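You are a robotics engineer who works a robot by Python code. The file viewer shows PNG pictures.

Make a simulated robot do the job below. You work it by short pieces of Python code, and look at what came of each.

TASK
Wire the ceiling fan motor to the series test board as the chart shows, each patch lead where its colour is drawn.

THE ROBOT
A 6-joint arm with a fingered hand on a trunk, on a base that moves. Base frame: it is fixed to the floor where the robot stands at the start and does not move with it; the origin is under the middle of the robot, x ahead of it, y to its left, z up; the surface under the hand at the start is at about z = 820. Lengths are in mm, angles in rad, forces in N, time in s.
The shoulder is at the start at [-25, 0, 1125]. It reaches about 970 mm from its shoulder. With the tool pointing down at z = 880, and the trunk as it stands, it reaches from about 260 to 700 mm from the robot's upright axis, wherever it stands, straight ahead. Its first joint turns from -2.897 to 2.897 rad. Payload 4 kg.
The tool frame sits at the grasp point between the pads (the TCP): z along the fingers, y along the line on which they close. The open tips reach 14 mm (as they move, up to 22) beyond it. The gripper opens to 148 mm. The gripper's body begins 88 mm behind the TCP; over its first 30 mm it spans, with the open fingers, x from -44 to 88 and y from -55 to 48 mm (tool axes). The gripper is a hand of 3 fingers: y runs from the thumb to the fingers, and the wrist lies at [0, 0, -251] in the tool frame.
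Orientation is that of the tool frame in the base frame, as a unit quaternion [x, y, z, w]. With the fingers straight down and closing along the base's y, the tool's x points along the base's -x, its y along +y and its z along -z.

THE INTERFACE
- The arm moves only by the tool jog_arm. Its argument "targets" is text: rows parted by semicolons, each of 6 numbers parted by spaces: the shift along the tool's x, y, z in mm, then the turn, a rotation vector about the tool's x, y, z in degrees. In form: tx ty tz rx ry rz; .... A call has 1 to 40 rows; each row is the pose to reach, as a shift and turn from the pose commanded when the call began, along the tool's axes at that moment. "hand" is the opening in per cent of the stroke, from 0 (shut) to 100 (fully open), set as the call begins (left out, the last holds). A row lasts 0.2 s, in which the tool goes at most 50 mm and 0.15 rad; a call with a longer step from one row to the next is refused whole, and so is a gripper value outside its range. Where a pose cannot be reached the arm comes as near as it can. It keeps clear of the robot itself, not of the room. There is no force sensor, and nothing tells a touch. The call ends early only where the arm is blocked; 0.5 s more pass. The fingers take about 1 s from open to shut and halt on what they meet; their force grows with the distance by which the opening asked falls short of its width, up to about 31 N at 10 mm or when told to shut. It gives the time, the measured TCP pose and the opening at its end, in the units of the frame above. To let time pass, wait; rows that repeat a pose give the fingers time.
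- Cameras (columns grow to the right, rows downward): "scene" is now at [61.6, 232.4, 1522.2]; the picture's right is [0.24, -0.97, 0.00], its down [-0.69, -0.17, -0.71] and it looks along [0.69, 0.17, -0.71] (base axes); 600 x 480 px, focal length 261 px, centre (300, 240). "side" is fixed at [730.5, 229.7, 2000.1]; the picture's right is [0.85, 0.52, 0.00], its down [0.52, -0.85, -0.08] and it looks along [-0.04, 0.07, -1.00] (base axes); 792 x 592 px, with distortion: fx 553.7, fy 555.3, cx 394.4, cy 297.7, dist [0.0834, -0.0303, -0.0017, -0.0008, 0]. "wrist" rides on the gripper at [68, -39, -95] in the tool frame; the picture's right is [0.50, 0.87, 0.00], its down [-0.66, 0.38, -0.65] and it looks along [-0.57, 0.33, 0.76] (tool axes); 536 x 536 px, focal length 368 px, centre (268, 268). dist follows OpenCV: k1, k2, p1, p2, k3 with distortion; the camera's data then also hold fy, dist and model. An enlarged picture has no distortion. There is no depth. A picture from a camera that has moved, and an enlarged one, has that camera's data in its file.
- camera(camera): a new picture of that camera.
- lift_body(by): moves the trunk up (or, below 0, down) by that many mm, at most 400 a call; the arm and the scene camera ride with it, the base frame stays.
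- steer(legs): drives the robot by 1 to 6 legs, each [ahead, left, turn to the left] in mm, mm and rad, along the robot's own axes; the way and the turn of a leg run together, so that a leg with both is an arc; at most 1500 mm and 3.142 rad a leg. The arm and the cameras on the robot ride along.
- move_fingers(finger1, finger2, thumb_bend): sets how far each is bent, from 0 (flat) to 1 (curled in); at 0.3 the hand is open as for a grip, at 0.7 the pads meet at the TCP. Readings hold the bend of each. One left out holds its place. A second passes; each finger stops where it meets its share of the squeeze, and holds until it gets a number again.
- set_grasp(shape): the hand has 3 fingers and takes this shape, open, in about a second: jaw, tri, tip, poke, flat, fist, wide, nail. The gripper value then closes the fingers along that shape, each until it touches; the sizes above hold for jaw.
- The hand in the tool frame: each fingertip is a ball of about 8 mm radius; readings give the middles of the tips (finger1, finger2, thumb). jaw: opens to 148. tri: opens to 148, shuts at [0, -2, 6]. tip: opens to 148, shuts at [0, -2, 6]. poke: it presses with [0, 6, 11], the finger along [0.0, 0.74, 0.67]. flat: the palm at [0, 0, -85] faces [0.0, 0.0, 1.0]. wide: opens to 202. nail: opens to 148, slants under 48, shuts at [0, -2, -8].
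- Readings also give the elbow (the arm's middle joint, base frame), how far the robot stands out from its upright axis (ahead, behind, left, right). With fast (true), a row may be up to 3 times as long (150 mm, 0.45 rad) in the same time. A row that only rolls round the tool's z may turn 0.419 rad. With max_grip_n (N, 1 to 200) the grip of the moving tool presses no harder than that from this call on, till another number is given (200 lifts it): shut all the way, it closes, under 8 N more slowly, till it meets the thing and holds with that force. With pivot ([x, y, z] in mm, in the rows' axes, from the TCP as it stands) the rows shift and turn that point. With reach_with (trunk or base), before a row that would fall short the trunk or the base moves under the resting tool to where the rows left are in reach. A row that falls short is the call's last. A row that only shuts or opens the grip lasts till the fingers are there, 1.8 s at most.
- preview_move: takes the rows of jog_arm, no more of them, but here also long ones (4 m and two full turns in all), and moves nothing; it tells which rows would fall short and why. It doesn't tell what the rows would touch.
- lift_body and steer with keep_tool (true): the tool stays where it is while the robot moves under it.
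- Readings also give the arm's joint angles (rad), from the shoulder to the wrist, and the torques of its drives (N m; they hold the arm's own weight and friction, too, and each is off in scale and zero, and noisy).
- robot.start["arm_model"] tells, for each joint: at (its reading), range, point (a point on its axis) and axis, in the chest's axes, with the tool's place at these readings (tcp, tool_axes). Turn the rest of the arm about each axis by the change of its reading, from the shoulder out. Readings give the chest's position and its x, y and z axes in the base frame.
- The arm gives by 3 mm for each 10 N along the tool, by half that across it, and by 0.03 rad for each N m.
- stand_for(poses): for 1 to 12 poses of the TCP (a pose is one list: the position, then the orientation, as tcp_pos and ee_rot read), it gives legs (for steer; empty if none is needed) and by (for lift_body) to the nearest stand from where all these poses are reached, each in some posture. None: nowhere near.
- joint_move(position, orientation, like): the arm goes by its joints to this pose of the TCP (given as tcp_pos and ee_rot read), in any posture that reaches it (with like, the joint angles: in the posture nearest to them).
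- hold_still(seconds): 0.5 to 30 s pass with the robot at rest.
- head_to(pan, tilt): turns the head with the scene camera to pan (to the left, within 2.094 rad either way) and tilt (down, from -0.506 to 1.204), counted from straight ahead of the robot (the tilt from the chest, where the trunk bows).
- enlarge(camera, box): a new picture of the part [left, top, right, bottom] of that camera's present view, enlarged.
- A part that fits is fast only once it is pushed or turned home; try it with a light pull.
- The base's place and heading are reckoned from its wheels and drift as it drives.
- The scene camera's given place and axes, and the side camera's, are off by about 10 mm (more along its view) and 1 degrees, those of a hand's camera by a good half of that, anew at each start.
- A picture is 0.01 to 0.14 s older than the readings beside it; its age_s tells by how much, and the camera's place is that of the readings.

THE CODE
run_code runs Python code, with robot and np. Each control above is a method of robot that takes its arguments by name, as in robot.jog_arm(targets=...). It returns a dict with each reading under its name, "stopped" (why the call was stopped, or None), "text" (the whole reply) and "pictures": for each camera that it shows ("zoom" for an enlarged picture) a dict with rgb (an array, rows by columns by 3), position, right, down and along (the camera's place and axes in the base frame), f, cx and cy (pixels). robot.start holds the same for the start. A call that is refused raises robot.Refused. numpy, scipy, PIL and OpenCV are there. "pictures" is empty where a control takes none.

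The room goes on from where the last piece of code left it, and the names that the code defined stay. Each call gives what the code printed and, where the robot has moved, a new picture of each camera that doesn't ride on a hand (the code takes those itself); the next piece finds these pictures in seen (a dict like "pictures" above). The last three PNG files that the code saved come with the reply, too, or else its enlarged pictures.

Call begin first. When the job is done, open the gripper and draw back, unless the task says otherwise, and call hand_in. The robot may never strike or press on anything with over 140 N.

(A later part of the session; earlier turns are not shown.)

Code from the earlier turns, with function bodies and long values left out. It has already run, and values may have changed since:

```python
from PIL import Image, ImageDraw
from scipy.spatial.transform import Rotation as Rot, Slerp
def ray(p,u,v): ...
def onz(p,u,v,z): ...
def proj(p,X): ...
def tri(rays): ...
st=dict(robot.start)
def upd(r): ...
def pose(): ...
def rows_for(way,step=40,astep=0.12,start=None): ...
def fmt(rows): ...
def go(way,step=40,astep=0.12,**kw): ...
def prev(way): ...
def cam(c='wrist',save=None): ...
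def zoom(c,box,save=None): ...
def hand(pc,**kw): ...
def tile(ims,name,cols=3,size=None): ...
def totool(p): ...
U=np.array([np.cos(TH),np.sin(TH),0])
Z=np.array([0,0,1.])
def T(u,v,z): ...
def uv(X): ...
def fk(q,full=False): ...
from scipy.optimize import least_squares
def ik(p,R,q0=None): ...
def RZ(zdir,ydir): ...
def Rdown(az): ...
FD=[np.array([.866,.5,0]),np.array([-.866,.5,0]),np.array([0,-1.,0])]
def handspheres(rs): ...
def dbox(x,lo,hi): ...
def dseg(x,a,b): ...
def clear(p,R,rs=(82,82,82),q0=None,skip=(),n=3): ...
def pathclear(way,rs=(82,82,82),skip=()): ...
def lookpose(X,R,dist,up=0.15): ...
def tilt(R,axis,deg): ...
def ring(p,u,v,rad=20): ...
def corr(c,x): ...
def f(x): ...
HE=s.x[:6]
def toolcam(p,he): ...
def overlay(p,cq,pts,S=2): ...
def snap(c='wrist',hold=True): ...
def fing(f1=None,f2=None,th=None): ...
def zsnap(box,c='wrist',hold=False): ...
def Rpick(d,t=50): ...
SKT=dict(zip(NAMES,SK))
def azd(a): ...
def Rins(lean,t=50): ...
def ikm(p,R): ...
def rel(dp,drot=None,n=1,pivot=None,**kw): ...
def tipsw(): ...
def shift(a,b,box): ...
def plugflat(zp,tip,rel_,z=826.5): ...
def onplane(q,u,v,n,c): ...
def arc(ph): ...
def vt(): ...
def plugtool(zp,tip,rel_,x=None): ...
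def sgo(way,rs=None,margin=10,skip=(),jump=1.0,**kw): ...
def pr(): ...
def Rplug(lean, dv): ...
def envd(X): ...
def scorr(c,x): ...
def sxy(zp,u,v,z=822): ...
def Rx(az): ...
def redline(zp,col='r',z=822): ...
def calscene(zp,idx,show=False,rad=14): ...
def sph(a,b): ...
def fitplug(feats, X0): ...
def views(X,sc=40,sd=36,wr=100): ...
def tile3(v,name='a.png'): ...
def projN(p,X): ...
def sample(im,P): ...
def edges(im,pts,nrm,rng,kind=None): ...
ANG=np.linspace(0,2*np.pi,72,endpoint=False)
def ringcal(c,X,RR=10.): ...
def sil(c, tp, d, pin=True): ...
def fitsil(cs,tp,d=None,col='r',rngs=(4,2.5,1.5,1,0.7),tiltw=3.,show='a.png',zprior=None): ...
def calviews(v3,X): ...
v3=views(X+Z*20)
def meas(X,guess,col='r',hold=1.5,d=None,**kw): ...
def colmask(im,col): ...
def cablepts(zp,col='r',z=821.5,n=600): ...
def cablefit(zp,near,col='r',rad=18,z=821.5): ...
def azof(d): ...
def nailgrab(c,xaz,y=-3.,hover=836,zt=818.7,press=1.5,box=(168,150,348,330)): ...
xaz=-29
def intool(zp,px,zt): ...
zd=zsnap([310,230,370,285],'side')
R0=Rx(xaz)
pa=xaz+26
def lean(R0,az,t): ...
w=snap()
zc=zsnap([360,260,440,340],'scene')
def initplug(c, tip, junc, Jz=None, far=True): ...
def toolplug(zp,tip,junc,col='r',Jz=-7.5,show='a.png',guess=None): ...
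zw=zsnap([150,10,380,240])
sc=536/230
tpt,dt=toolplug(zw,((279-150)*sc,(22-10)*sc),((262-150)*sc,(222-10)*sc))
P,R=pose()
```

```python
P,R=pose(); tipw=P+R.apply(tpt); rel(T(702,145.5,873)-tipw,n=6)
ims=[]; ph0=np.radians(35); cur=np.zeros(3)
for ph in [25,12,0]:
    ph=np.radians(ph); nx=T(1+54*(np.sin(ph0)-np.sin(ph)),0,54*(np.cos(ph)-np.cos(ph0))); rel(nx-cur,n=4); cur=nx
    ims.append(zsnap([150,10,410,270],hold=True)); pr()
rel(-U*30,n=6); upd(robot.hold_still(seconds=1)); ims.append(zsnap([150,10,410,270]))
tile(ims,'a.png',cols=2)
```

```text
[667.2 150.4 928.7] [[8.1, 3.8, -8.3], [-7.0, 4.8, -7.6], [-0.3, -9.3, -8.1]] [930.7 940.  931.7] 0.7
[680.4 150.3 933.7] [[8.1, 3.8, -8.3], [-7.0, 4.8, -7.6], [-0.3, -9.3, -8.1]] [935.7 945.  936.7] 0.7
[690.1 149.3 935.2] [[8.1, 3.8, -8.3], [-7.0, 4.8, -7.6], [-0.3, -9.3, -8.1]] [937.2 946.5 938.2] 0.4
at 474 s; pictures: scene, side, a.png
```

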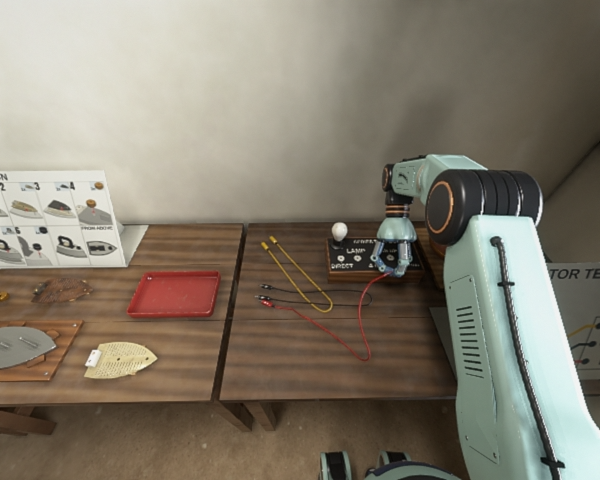

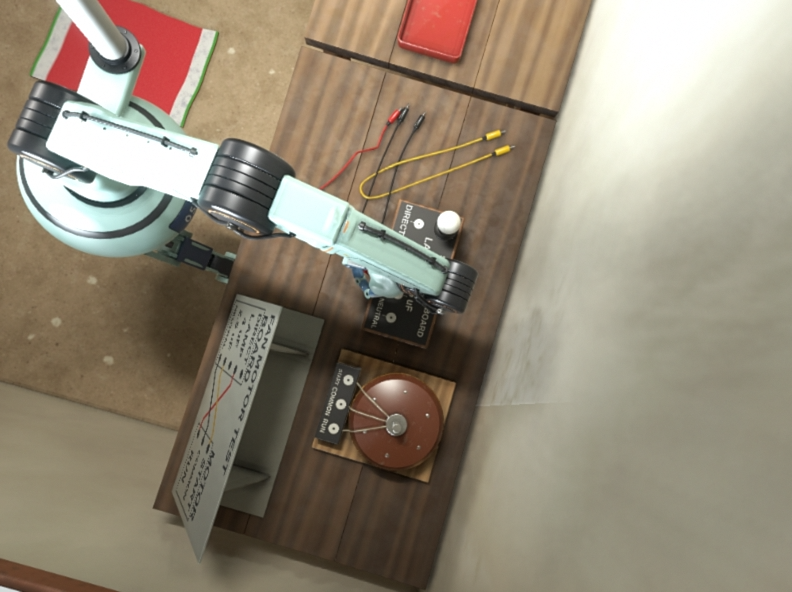

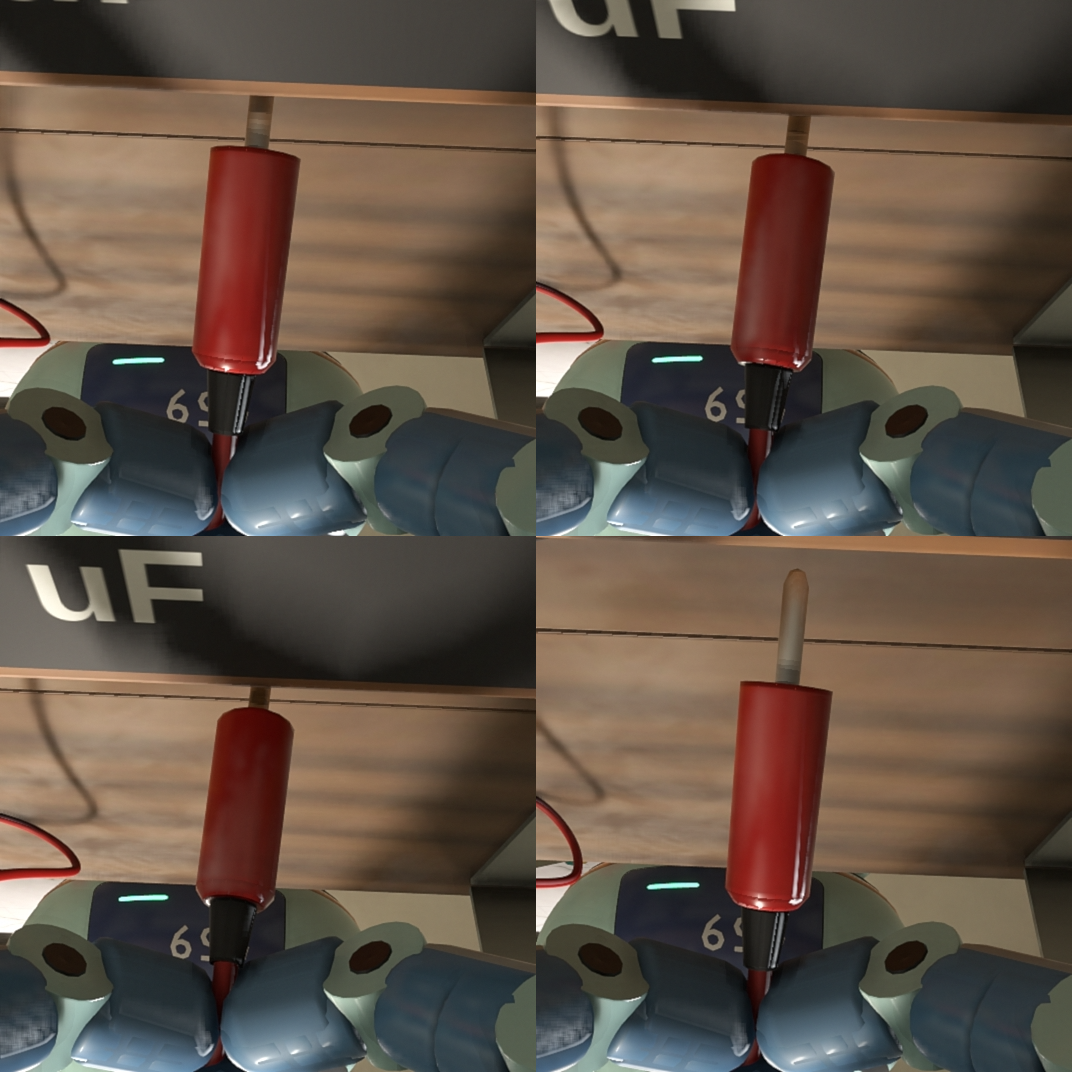

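```python
_hs=handspheres
def handspheres(rs):
    if st['shape']!='nail': return _hs(rs)
    S=[]
    for e,r in zip(FD,rs):
        tip=e*r+[0,0,-8]; dj=e*(r+17)+[0,0,-8]; kn=e*(42+0.6*r)+[0,0,-33]; b=e*36+[0,0,-82]
        S+=[(tip,6.5,'tip'),(dj,7,'dj'),((dj+kn)/2,9,'mid'),(kn,11,'kn'),((kn+b)/2,11,'prox'),(b,13,'base')]
    S+=[(np.array([0,0,z]),r,'body') for z,r in[(-118,48),(-150,46),(-190,48),(-251,62)]]
    S+=[(np.array([76,-44,-107]),19,'cam'),(np.array([55,-32,-115]),14,'cam')]
    return S
def Rlean(az,t,va=-23.4): return lean(Rx(az+va),az,t)
Jt=tpt-54*dt
def armcheck(nm,az,t,depth=8):
    R=Rlean(az,t); p=SKT[nm]+Z*(54-depth)-R.apply(Jt); q=ikm(p,R)
    if q is None: print(nm,az,t,None); return
    q,res,o=clear(p,R,(8,8,9),q,n=3); print(nm,az,t,np.round(q,2).tolist(),o)
for t in(60,):
  for nm,azs in dict(LAMP=[120,135,150,240,270],NEUTRAL=[70,100,130],RUN=[70,80,90],COMMON=[80,90],START=[70,80,90,100]).items():
    for az in azs: armcheck(nm,az,t)
```

```text
LAMP 120 60 [-0.43, 0.73, 0.0, 1.76, -1.4, 1.12, 1.38] [(5.7, 'kn', 'bulb'), (14.5, 'mid', 'bulb'), (15.7, 'prox', 'bulb')]
LAMP 135 60 [-0.4, 0.65, 0.0, 1.96, -1.72, 0.99, 1.5] [(17.2, 'kn', 'bulb'), (20.1, 'mid', 'bulb'), (27.8, 'dj', 'bulb')]
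LAMP 150 60 [-0.34, 0.59, 0.0, 2.12, -2.11, 0.9, 1.65] [(27.9, 'mid', 'bulb'), (30.0, 'kn', 'bulb'), (30.2, 'dj', 'bulb')]
LAMP 240 60 [0.3, 0.69, 0.0, 1.86, 1.53, 1.04, 2.53] [(-16.3, 'fore', 'chart'), (-6.6, 'fore', 'chart'), (13.6, 'body', 'chart')]
LAMP 270 60 [0.29, 0.88, 0.0, 1.4, 1.04, 1.39, 2.68] [(16.0, 'cam', 'board'), (24.2, 'fore', 'chart'), (33.6, 'fore', 'chart')]
NEUTRAL 70 60 [-0.12, 1.0, 0.0, 1.12, -0.9, 1.57, 1.22] [(16.0, 'cam', 'board'), (32.5, 'body', 'bulb'), (33.3, 'body', 'bulb')]
NEUTRAL 100 60 [-0.16, 0.77, 0.0, 1.64, -1.28, 1.15, 1.31] [(16.0, 'cam', 'board'), (38.4, 'kn', 'board'), (39.8, 'mid', 'board')]
NEUTRAL 130 60 [-0.1, 0.62, 0.0, 2.03, -1.95, 0.89, 1.58] [(30.1, 'cam', 'board'), (38.4, 'kn', 'board'), (39.8, 'mid', 'board')]
RUN 70 60 [0.27, 0.95, 0.0, 1.27, -1.1, 1.24, 1.13] [(-13.8, 'cam', 'motor'), (2.6, 'kn', 'motor'), (4.0, 'mid', 'motor')]
RUN 80 60 [0.27, 0.87, 0.0, 1.45, -1.26, 1.09, 1.19] [(2.6, 'kn', 'motor'), (4.0, 'mid', 'motor'), (5.7, 'cam', 'motor')]
RUN 90 60 [0.28, 0.81, 0.0, 1.61, -1.45, 0.96, 1.28] [(2.6, 'kn', 'motor'), (4.0, 'mid', 'motor'), (5.8, 'dj', 'motor')]
COMMON 80 60 [0.18, 0.85, 0.0, 1.51, -1.22, 1.14, 1.24] [(2.6, 'kn', 'motor'), (4.0, 'mid', 'motor'), (5.4, 'dj', 'motor')]
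COMMON 90 60 [0.19, 0.78, 0.0, 1.66, -1.41, 1.01, 1.32] [(2.6, 'kn', 'motor'), (4.0, 'mid', 'motor'), (5.4, 'dj', 'motor')]
START 70 60 [0.11, 0.9, 0.0, 1.37, -1.04, 1.32, 1.24] [(2.6, 'kn', 'motor'), (4.0, 'mid', 'motor'), (4.2, 'cam', 'board')]
START 80 60 [0.1, 0.83, 0.0, 1.54, -1.18, 1.19, 1.29] [(2.7, 'kn', 'motor'), (4.1, 'mid', 'motor'), (4.2, 'cam', 'board')]
START 90 60 [0.1, 0.77, 0.0, 1.69, -1.35, 1.07, 1.35] [(4.3, 'cam', 'board'), (5.8, 'mid', 'motor'), (6.0, 'kn', 'motor')]
START 100 60 [0.11, 0.72, 0.0, 1.83, -1.56, 0.97, 1.44] [(8.4, 'dj', 'motor'), (9.4, 'mid', 'motor'), (12.4, 'kn', 'motor')]
at 474 s; pictures: none, as the robot has not moved
```

```python
P,R=pose(); RI=Rlean(140,62); X=SKT['LAMP']; pI=X-RI.apply(tpt)
sgo([(T(650,160,975),Rlean(-3,10)),(T(660,190,985),Rlean(70,0)),(T(690,230,985),Rlean(140,10))],step=15,astep=0.1)
sgo([(pI+Z*35+azd(140)*15,Rlean(140,50)),(pI+Z*15,RI)],step=10,astep=0.05)
upd(robot.hold_still(seconds=1)); v3=views(X+Z*25,sc=45,sd=45,wr=250); tile3(v3)
```

```text
check ((65.4, 'dj', 'board'), np.float64(0.0), np.float64(0.26), [-0.15, 0.33, 0.0, 1.88, -0.24, 0.7, -0.14])
at [610.2 400.5 986.4] err [2.5 0.8 1.4] ang 0.009 w 0.4 q [-0.152, 0.33, 0.0, 1.868, -0.223, 0.714, -0.154]
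check ((9.4, 'kn', 'bulb'), np.float64(0.0), np.float64(0.53), [-0.36, 0.61, 0.0, 2.0, -1.85, 0.96, 1.51])
Traceback (most recent call last):
  File "code88", line 4, in <module>
    sgo([(pI+Z*35+azd(140)*15,Rlean(140,50)),(pI+Z*15,RI)],step=10,astep=0.05)
    ~~~^^^^^^^^^^^^^^^^^^^^^^^^^^^^^^^^^^^^^^^^^^^^^^^^^^^^^^^^^^^^^^^^^^^^^^^
  File "code45", line 5, in sgo
    assert c[0][0]>margin and c[1]<0.003 and c[2]<jump,'unsafe'
           ^^^^^^^^^^^^^^^^^^^^^^^^^^^^^^^^^^^^^^^^^^^
AssertionError: unsafe
at 481 s; pictures: scene, side
```

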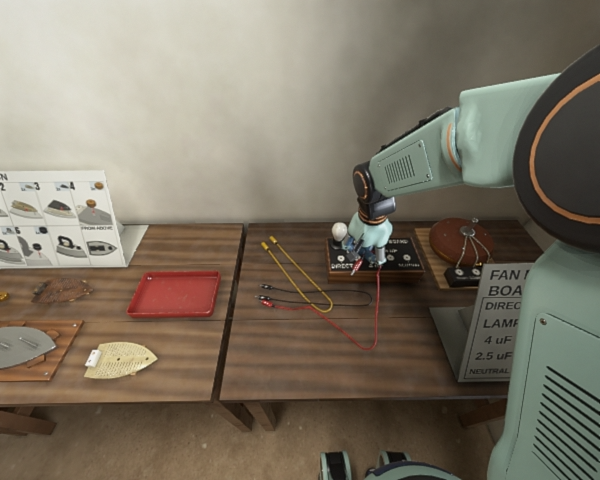

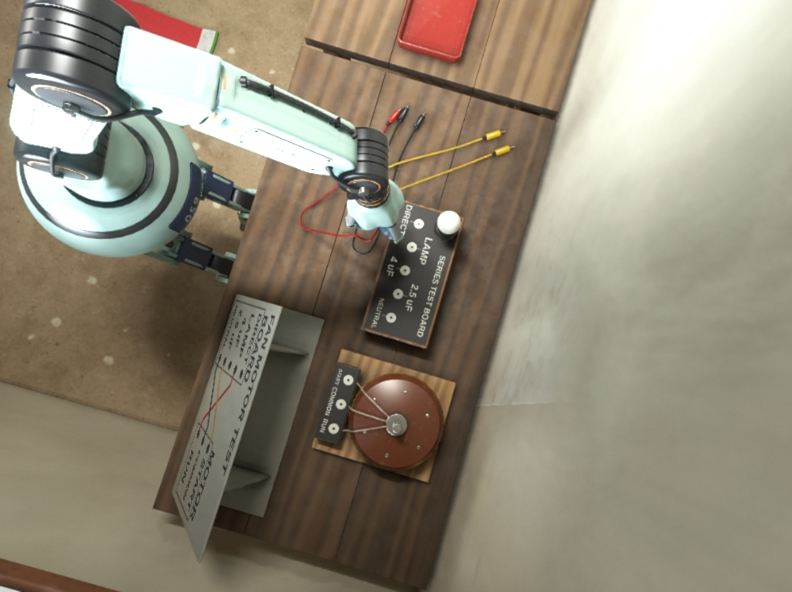

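```python
LA=150; RI=Rlean(LA,62); pI=X-RI.apply(tpt)
sgo([(pI+Z*35+azd(180)*30,Rlean(LA,50)),(pI+Z*15,RI)],step=10,astep=0.04)
upd(robot.hold_still(seconds=1)); v3=views(X+Z*25,sc=45,sd=45,wr=250); tile3(v3)
```

```text
check ((15.6, 'kn', 'bulb'), np.float64(0.0), np.float64(0.66), [-0.32, 0.57, 0.0, 2.1, -2.11, 0.9, 1.62])
at [700.  403.6 958.6] err [-0.9 -0.9 -0.2] ang 0.003 w 0.2 q [-0.319, 0.569, 0.0, 2.1, -2.112, 0.909, 1.616]
at 487 s; pictures: scene, side, a.png
```

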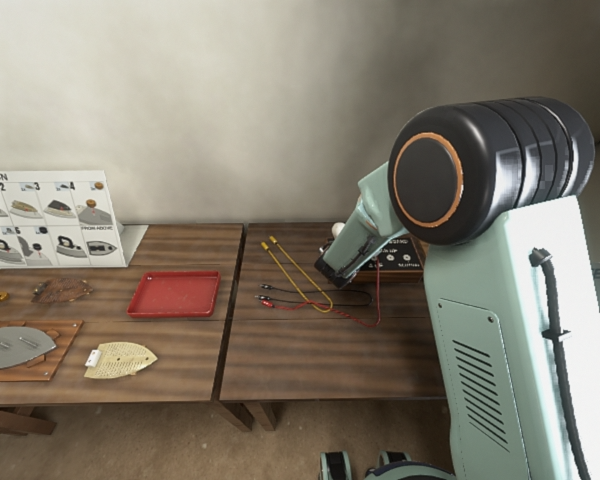

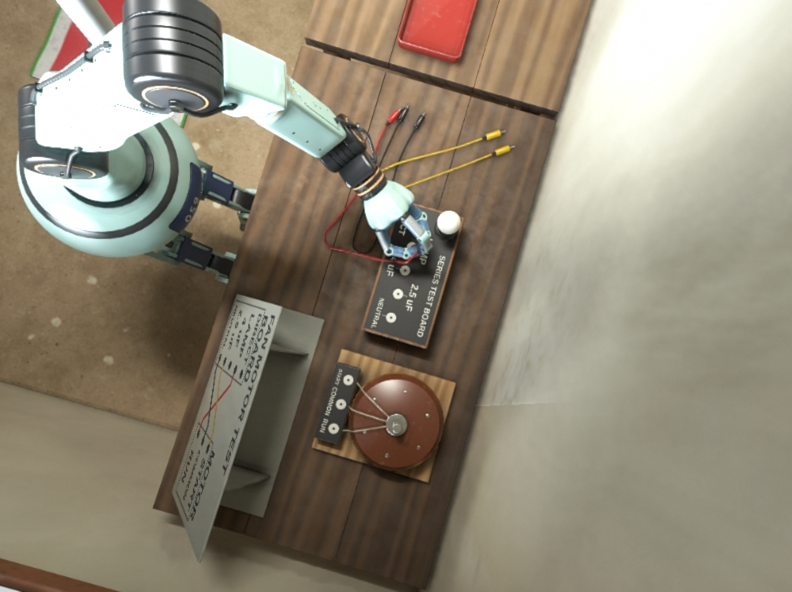

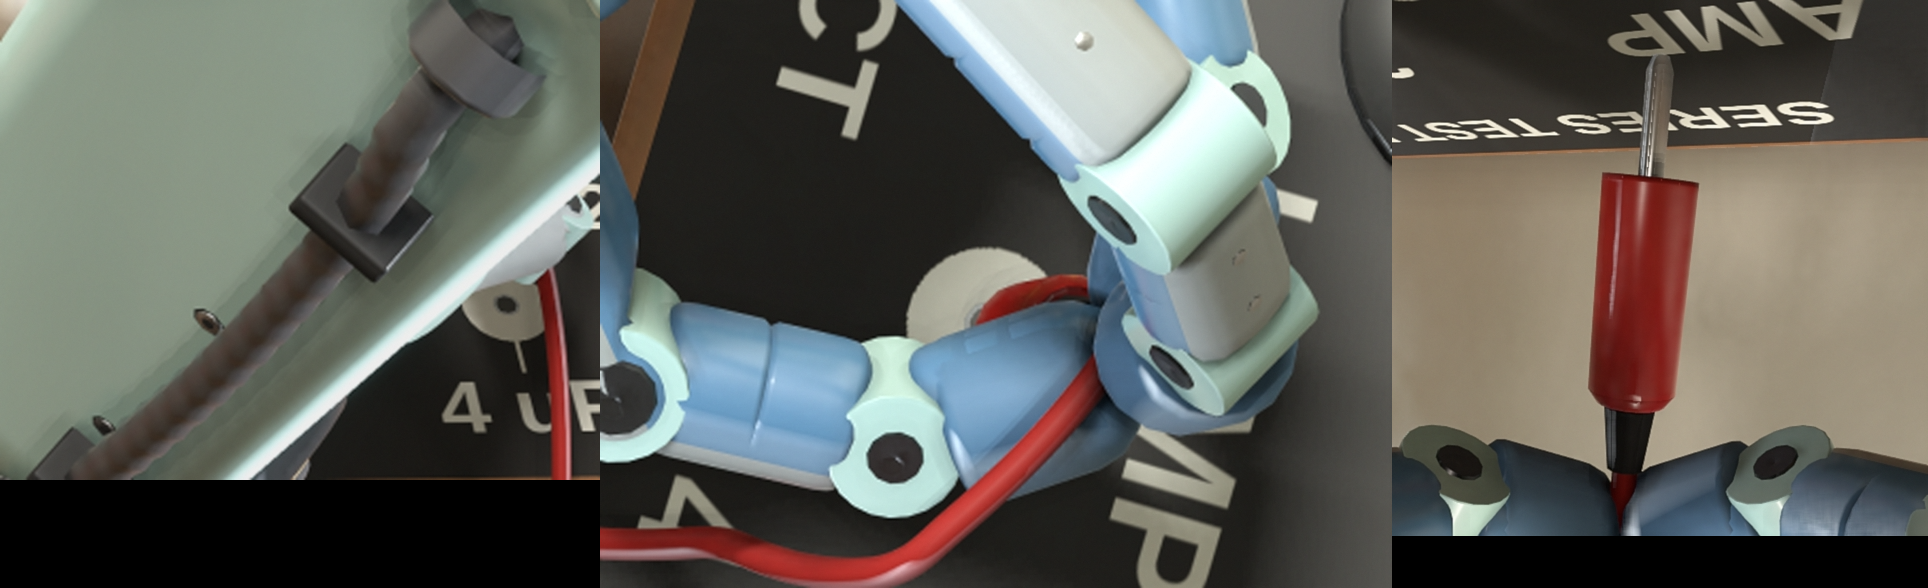

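```python
BW=[145,0,385,240]
zw=zsnap(BW); tpt,dt=toolplug(zw,None,None,guess=(tpt,tpt-54*dt),show=None)
P,R=pose(); e=P+R.apply(tpt)-X; print(uv(e),uv(R.apply(dt))*100)
rel(Z*4-e,n=5); upd(robot.hold_still(seconds=1))
zw=zsnap(BW); zt=zsnap([220,0,320,100]); zd=zsnap([394,233,430,260],'side'); tile3([zw,zt,zd])
```

```text
tilt u,v [ 4.  -4.4] n [51] med 0.02
tool: tip [ 60.3 -28.2  12.4] junction [13.  -6.8 -2.4] droop 15.9 az -24.4
[ 3.2 -4.9 13.5] [-18.8   8.9 -97.8]
at 490 s; pictures: scene, side, a.png
```

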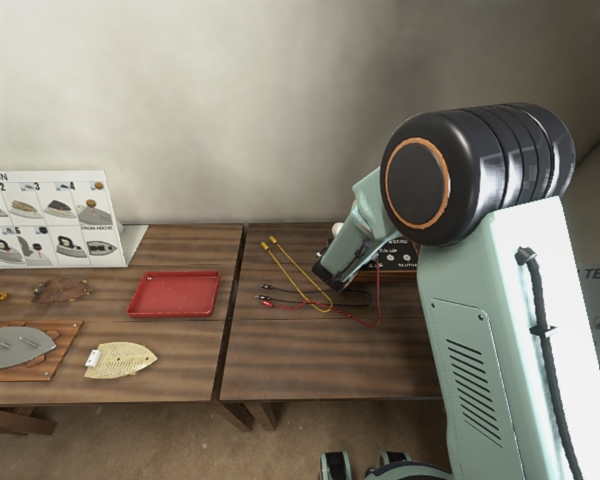

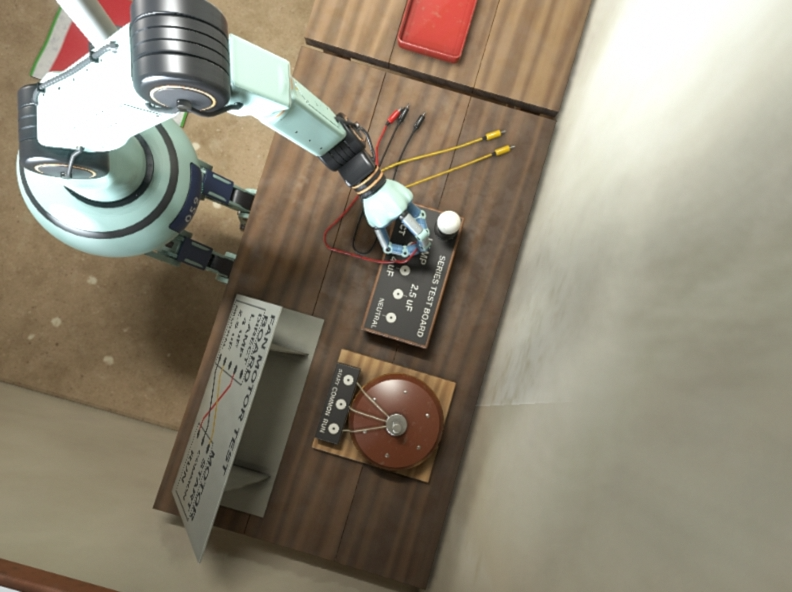

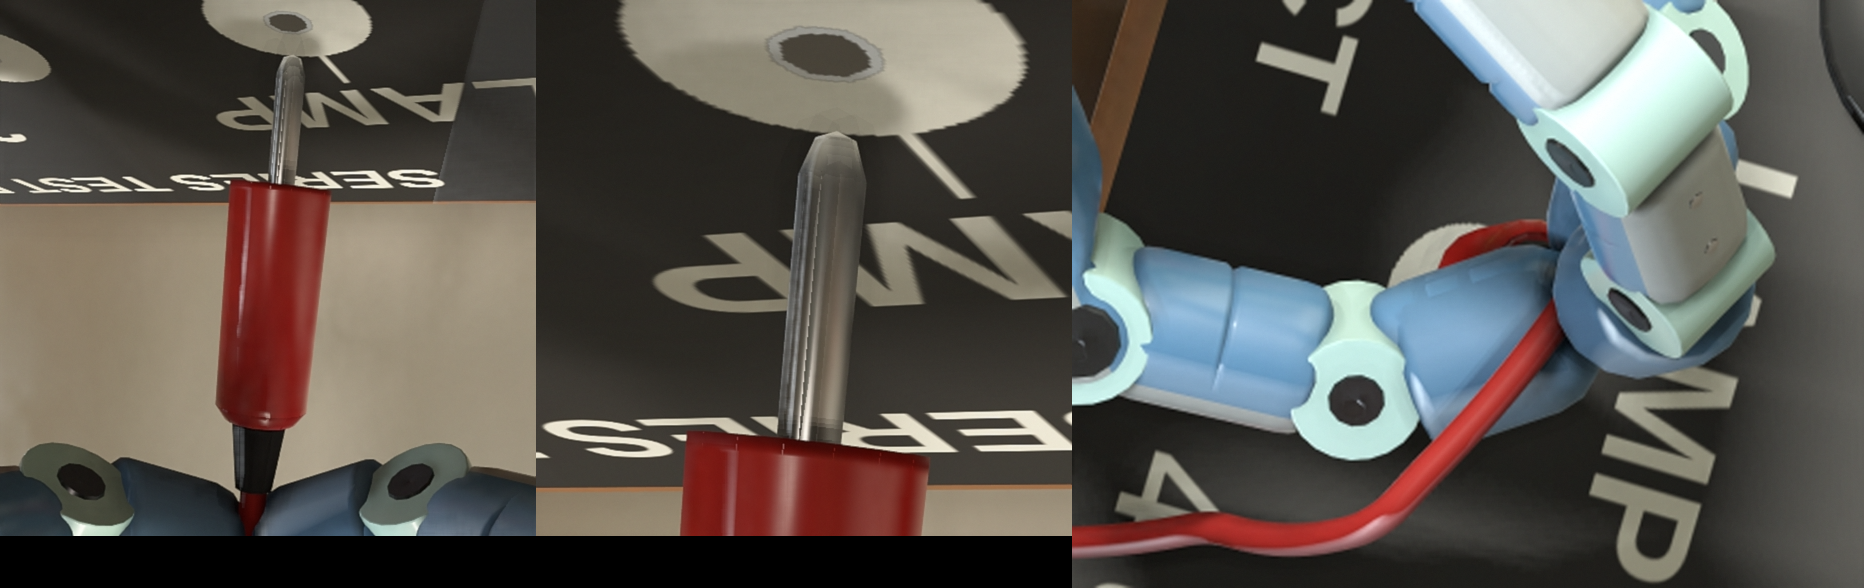

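```python
def ring3(c,X,RR=10.08):
    im=c['rgb'].astype(float); X=np.array(X,float); mm=c['f']/np.linalg.norm(X-c['position']); C=RR*np.c_[np.cos(ANG),np.sin(ANG),0*ANG]; X0=X.copy()
    for rg in[3,2,1,0.6,0.4]:
        p=projN(c,X+C); tg=np.roll(p,-1,0)-np.roll(p,1,0); n=np.c_[tg[:,1],-tg[:,0]]; n/=np.linalg.norm(n,axis=1)[:,None]; n*=np.sign(((p-p.mean(0))*n).sum(1))[:,None]
        e,ok=edges(im,p,n,max(3,rg*mm),'ring')
        if ok.sum()<8: print('ring fail'); return X0
        s=least_squares(lambda x:np.r_[((projN(c,x+C)-e)*n).sum(1)[ok]/mm,(x-X0)*0.02],X,loss='cauchy',f_scale=max(.08,rg/5)); X=s.x
    print('ring off',uv(X-X0),'n',int(ok.sum()),'med',round(float(np.median(abs(s.fun[:-3]))),3)); return X
def wcam(zp):
    c=toolcam(zp,HE); c['position']=zp['P']+zp['R'].apply(c['position'])
    for k in('right','down','along'): c[k]=zp['R'].apply(c[k])
    return c
def wmeas(X,col='r',box=None,show='a.png',hold=1.,ringon=True):
    global tpt,dt
    if hold: upd(robot.hold_still(seconds=hold))
    zw=zsnap(box or BW); c=wcam(zw); P,R=pose()
    tp,d=fitsil([c],P+R.apply(tpt),R.apply(dt),col=col,tiltw=0.01,show=None,rngs=(3,2,1,0.7,0.5))
    tpt=R.inv().apply(tp-P); dt=R.inv().apply(d)
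    Xr=ring3(c,X) if ringon else X
    print('tip-ring',uv(tp-Xr).round(2).tolist(),'top-ring',uv(tp-54*d-Xr),'junction(tool)',tpt-54*dt,'w',st['grip_width'])
    if show:
        im=Image.fromarray(zw['rgb']); dr=ImageDraw.Draw(im)
        for u,v in np.r_[projN(c,sil(c,tp,d)[0]),projN(c,Xr+10.08*np.c_[np.cos(ANG),np.sin(ANG),0*ANG][::2]),projN(c,[tp,Xr,tp-54*d])]: dr.ellipse([u-1,v-1,u+1,v+1],fill=(0,255,0))
        px=projN(c,[tp-d*3])[0]; b=box or BW; s_=(b[2]-b[0])/536; cx,cy=b[0]+px[0]*s_,b[1]+px[1]*s_; y0=max(0,cy-45)
        tile3([dict(rgb=np.array(im)),zsnap([cx-45,y0,cx+45,y0+90])],show)
    return tp-Xr,d
e,d=wmeas(X,hold=0.5)
```

```text
tilt u,v [-16.4   8. ] n [49] med 0.08
ring off [-2.   0.4  1.7] n 45 med 0.001
tip-ring [-1.11, 1.79, 4.05] top-ring [14.1 -5.7 55.3] junction(tool) [12.5 -6.5  0.5] w 0.2
at 490 s; pictures: scene, side, a.png
```

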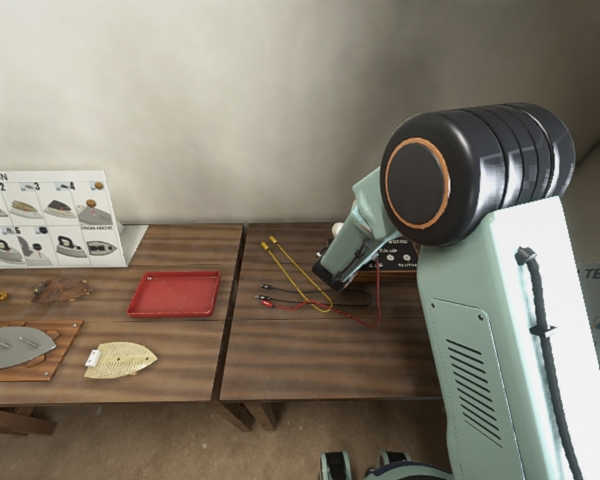

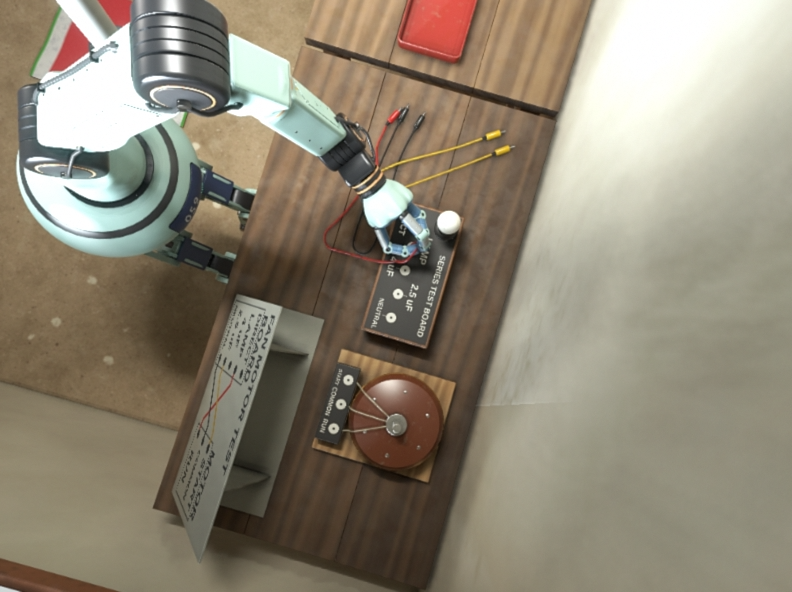

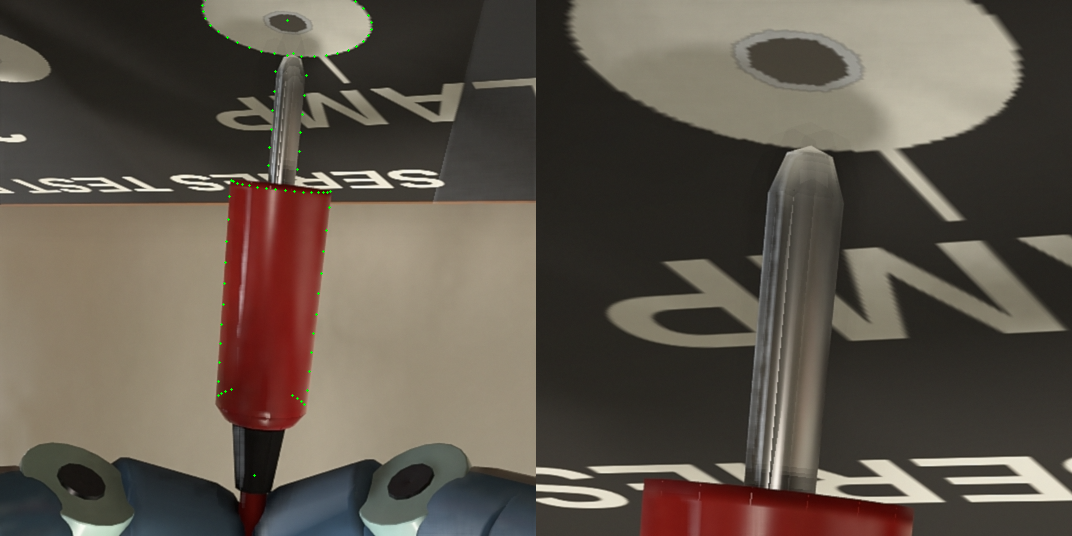

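```python
pr()
```

```text
[776.2 215.4 950.6] [[7.5, 3.7, -7.8], [-6.7, 4.2, -7.6], [-0.3, -9.3, -8.1]] [949.4 961.1 951.4] 0.2
at 490 s; pictures: none, as the robot has not moved
```

```python
X=SKT['LAMP']
vs=views(X+[0,0,15],sc=50,sd=44,wr=160)
tile3(vs,'a.png')
snap('wrist')
```

```text
at 491 s; pictures: scene, side, a.png
```

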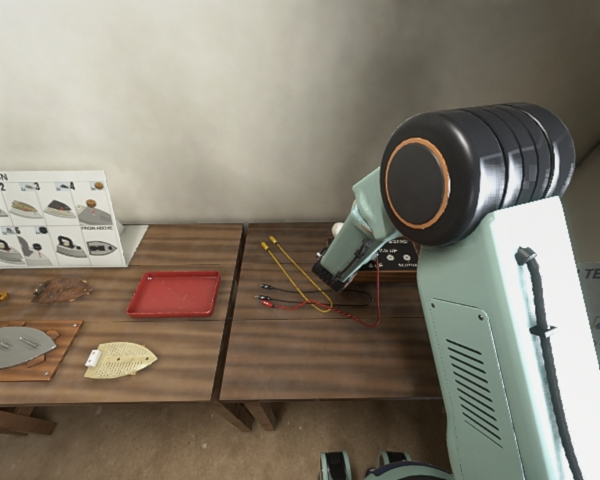

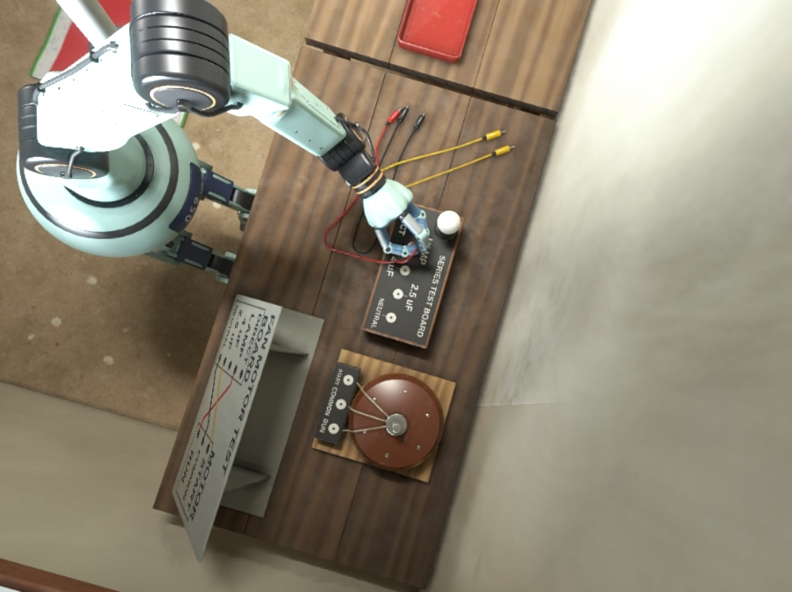

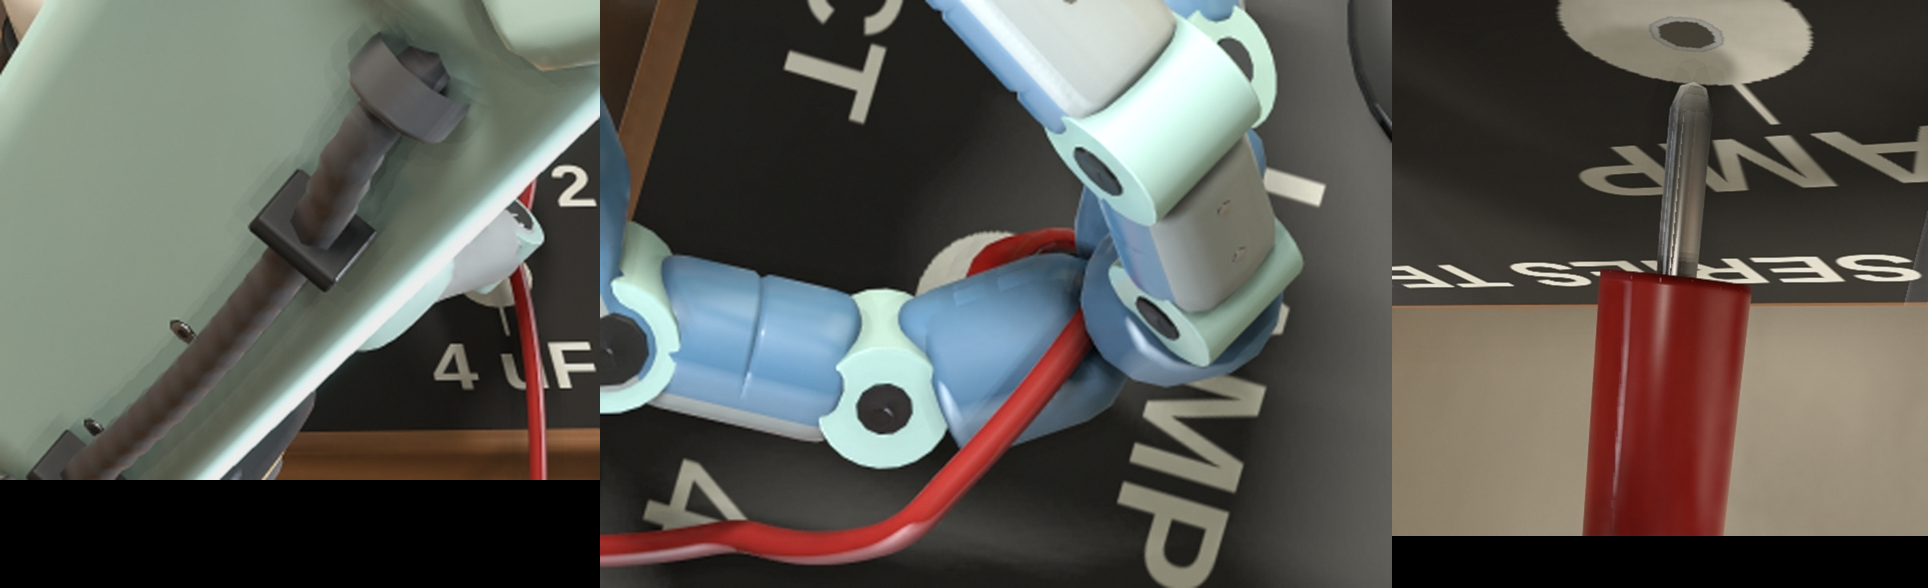

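```python
def wz(X,wd=90,dy=10):
    f_=robot.camera(camera='wrist')['pictures']['wrist']; px=proj(corr(f_,HE),X)
    x0=min(max(0,px[0]-wd/2),536-wd); y0=min(max(0,px[1]+dy-wd/2),536-wd)
    return zsnap([x0,y0,x0+wd,y0+wd])
a=wz(X)
rel([0,0,-2]); upd(robot.hold_still(seconds=0.7)); b=wz(X); pr()
e,d=wmeas(X,show='b.png')
tile3([a,b],'a.png')
```

```text
[775.2 215.8 947.4] [[7.5, 3.7, -7.8], [-6.7, 4.2, -7.6], [-0.3, -9.3, -8.1]] [946.2 957.9 948.2] 0.2
tilt u,v [-15.2   7.3] n [49] med 0.07
ring off [-3.1 -0.2  0.5] n 62 med 0.001
tip-ring [-0.2, 2.25, 1.84] top-ring [14.  -4.6 53.5] junction(tool) [12.5 -6.4  0. ] w 0.2
at 493 s; pictures: scene, side, b.png, a.png
```

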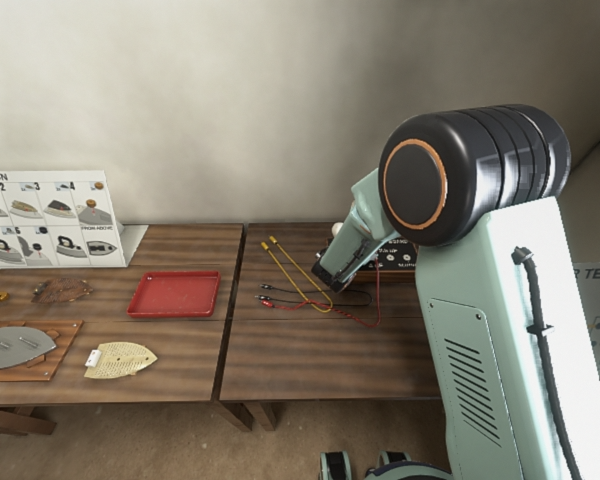

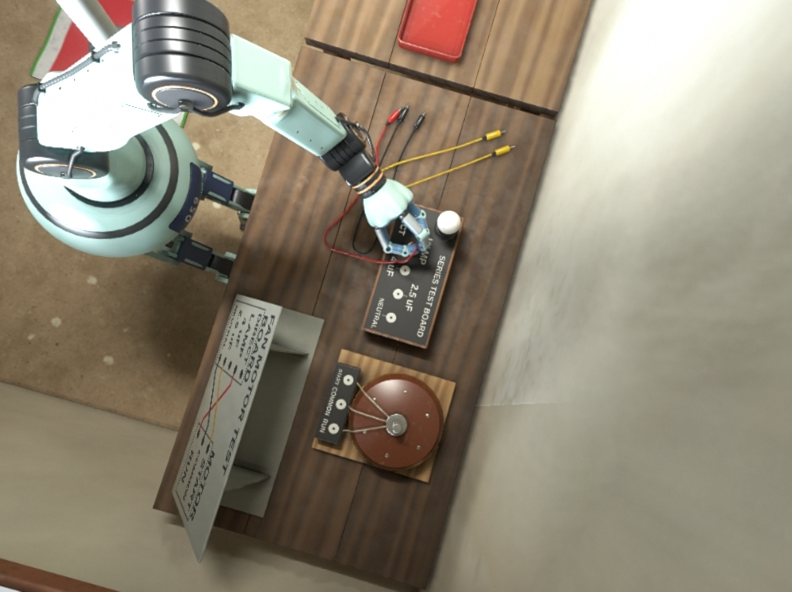

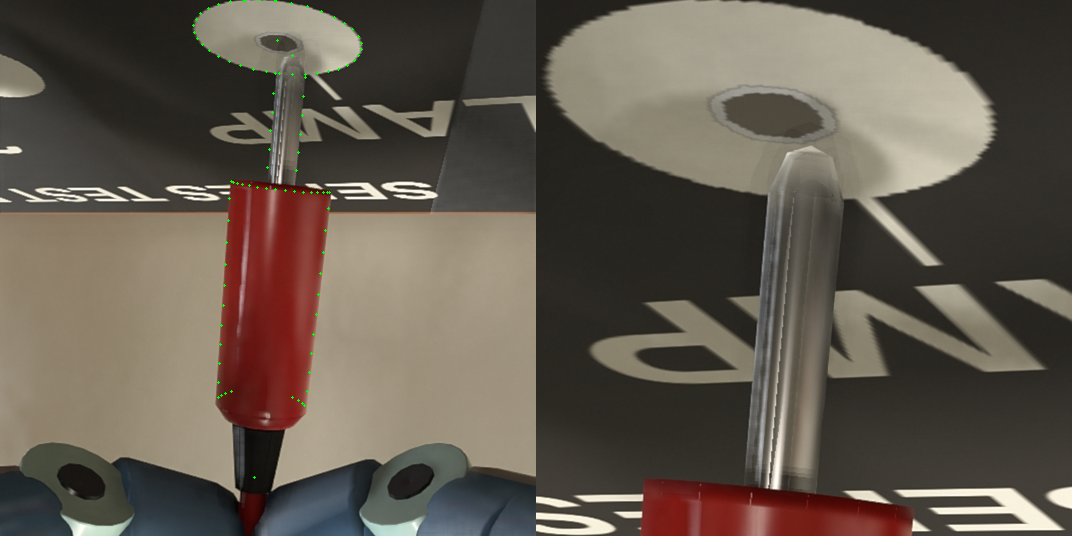

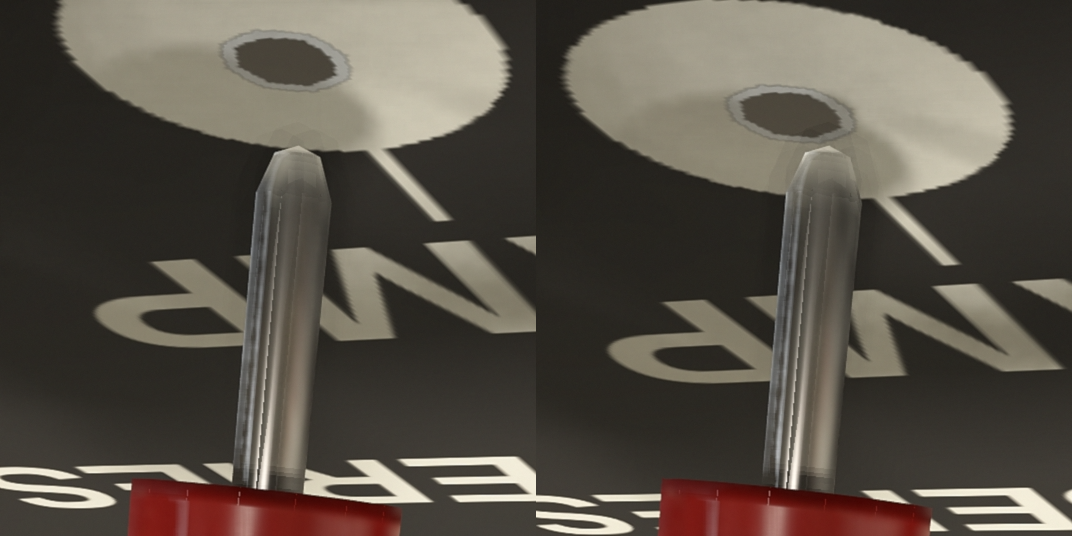

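```python
BT=[225,0,315,100]
def tipview(box=None):
    upd(robot.hold_still(seconds=0.6)); b=box or BT
    return zsnap([b[0],b[1],b[2],b[1]+b[2]-b[0]])
ims=[tipview()]
rel(-1.7*azd(60)); ims.append(tipview())
rel([0,0,-1.5]); ims.append(tipview())
tile3(ims,'a.png'); pr()
```

```text
[775.7 214.5 947.4] [[7.5, 3.7, -7.8], [-6.7, 4.2, -7.6], [-0.3, -9.3, -8.1]] [946.2 957.9 948.2] 0.2
at 496 s; pictures: scene, side, a.png
```

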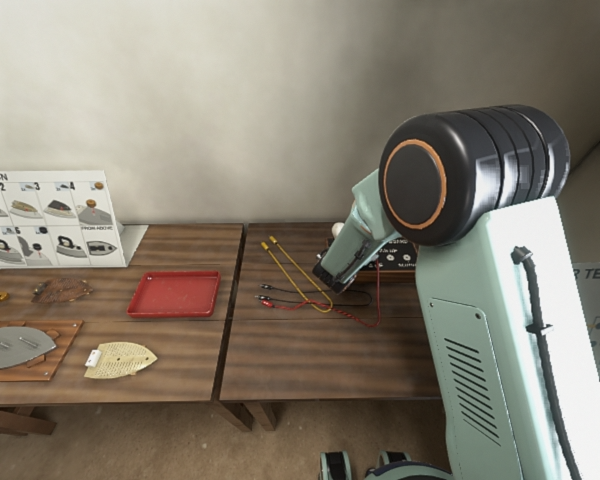

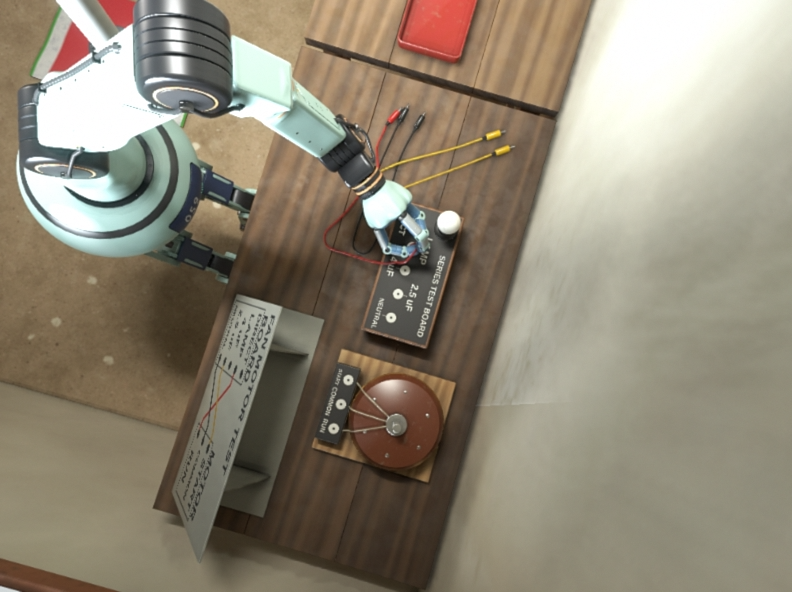

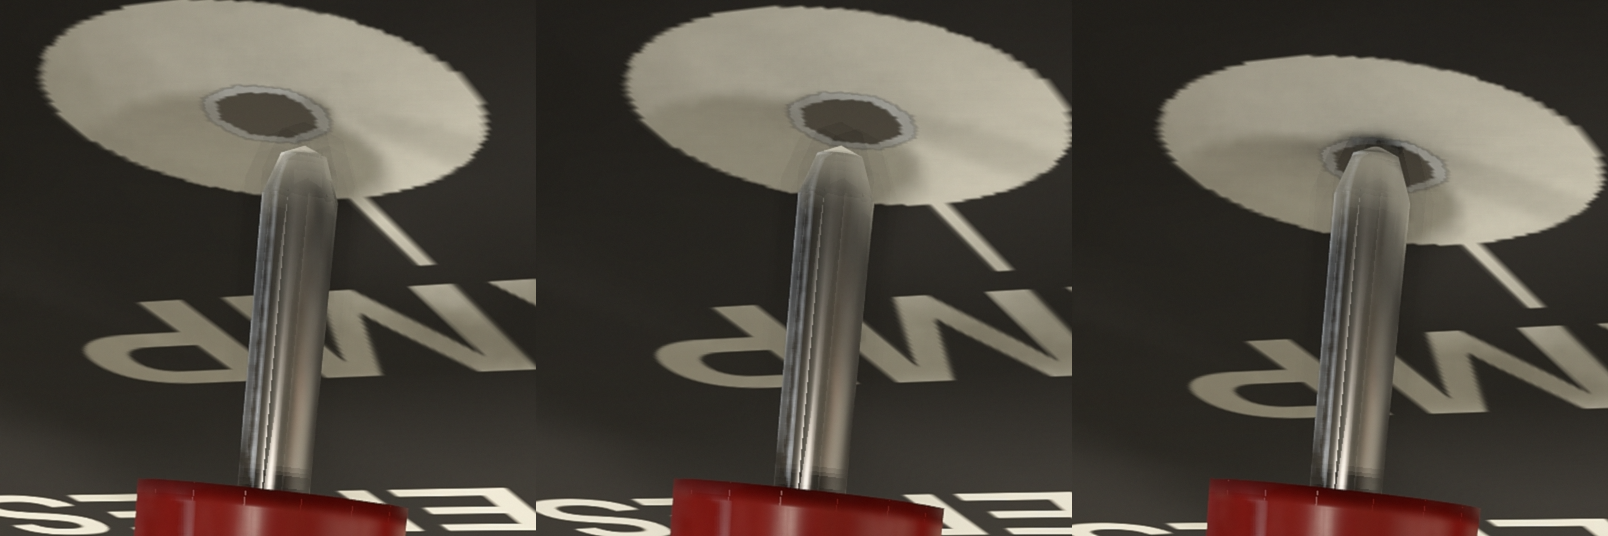

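```python
ims=[]
rel(-1.7*azd(150)+0.4*azd(60)); ims.append(tipview())
rel([0,0,-1.5]); ims.append(tipview())
rel([0,0,-1.5]); ims.append(tipview())
tile3(ims,'a.png'); pr()
```

```text
[777.2 213.  942.8] [[7.5, 3.7, -7.8], [-6.7, 4.2, -7.6], [-0.3, -9.3, -8.1]] [941.6 953.3 943.6] 0.2
at 499 s; pictures: scene, side, a.png
```

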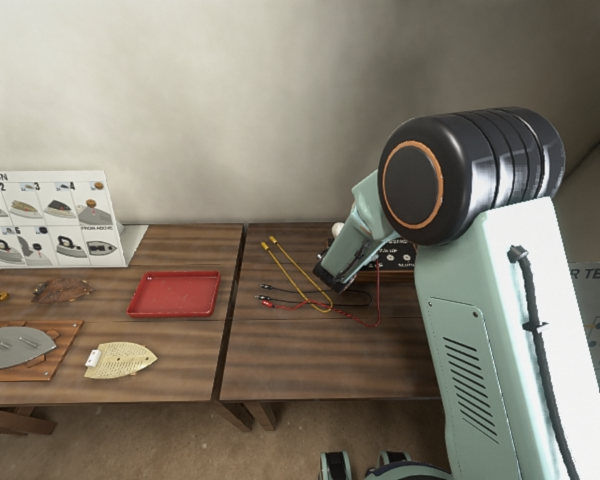

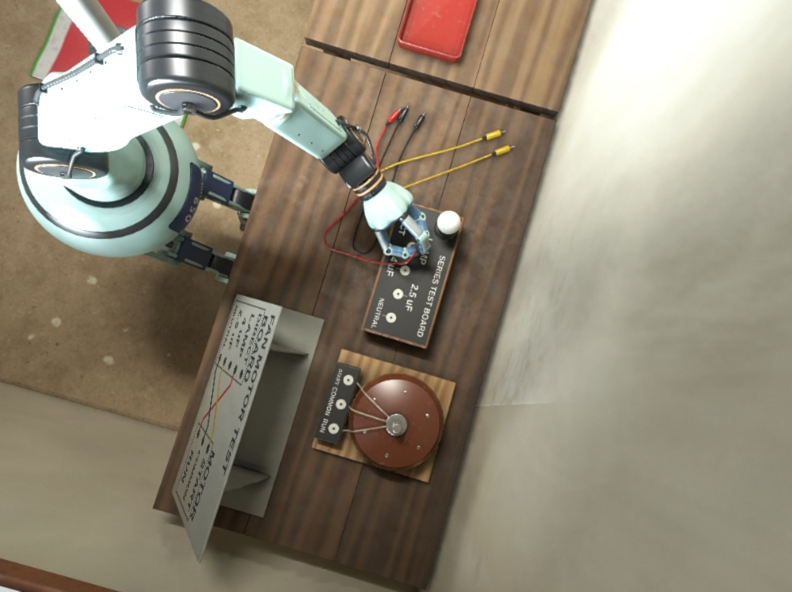

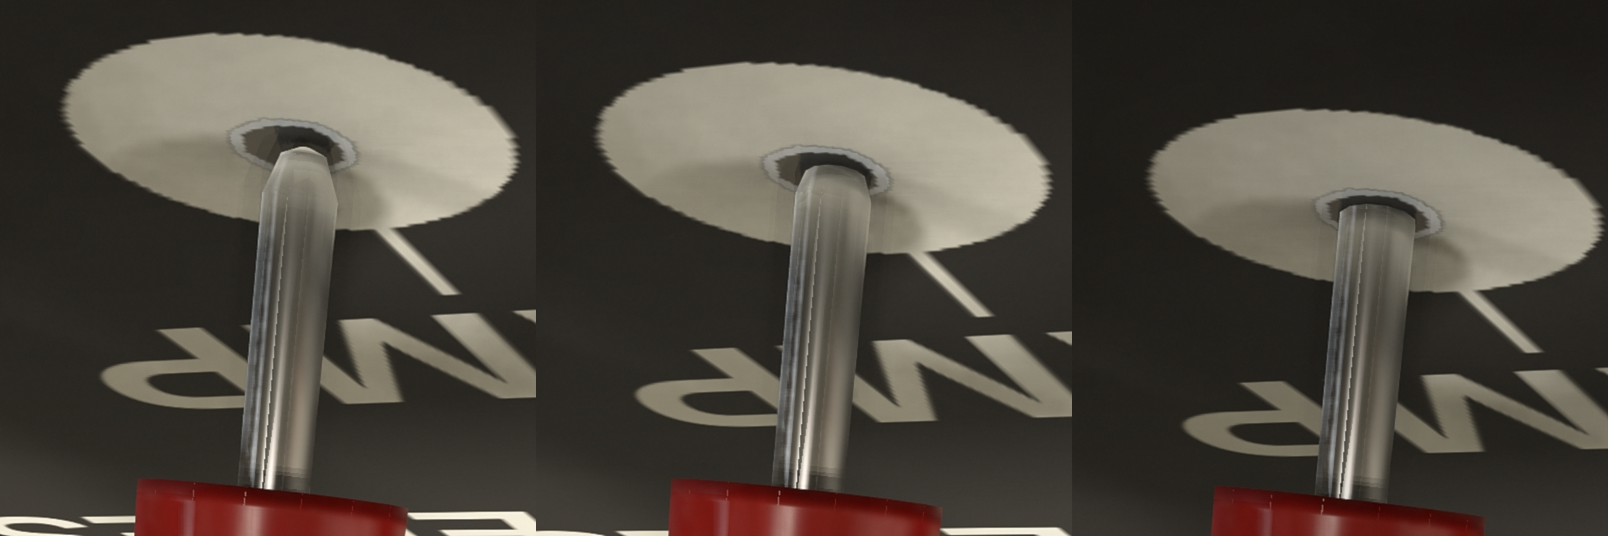

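```python
tpt0,dt0=tpt.copy(),dt.copy()
ims=[]
rel(6*azd(160),n=3); ims.append(zsnap(BW,hold=True))
rel(6*azd(160),n=3); ims.append(zsnap(BW,hold=True)); ims.append(tipview([210,0,300,90]))
tile3(ims,'a.png'); pr()
```

```text
[766.6 219.  943. ] [[7.5, 3.7, -7.8], [-6.7, 4.2, -7.6], [-0.3, -9.3, -8.1]] [941.8 953.5 943.8] 0.2
at 502 s; pictures: scene, side, a.png
```

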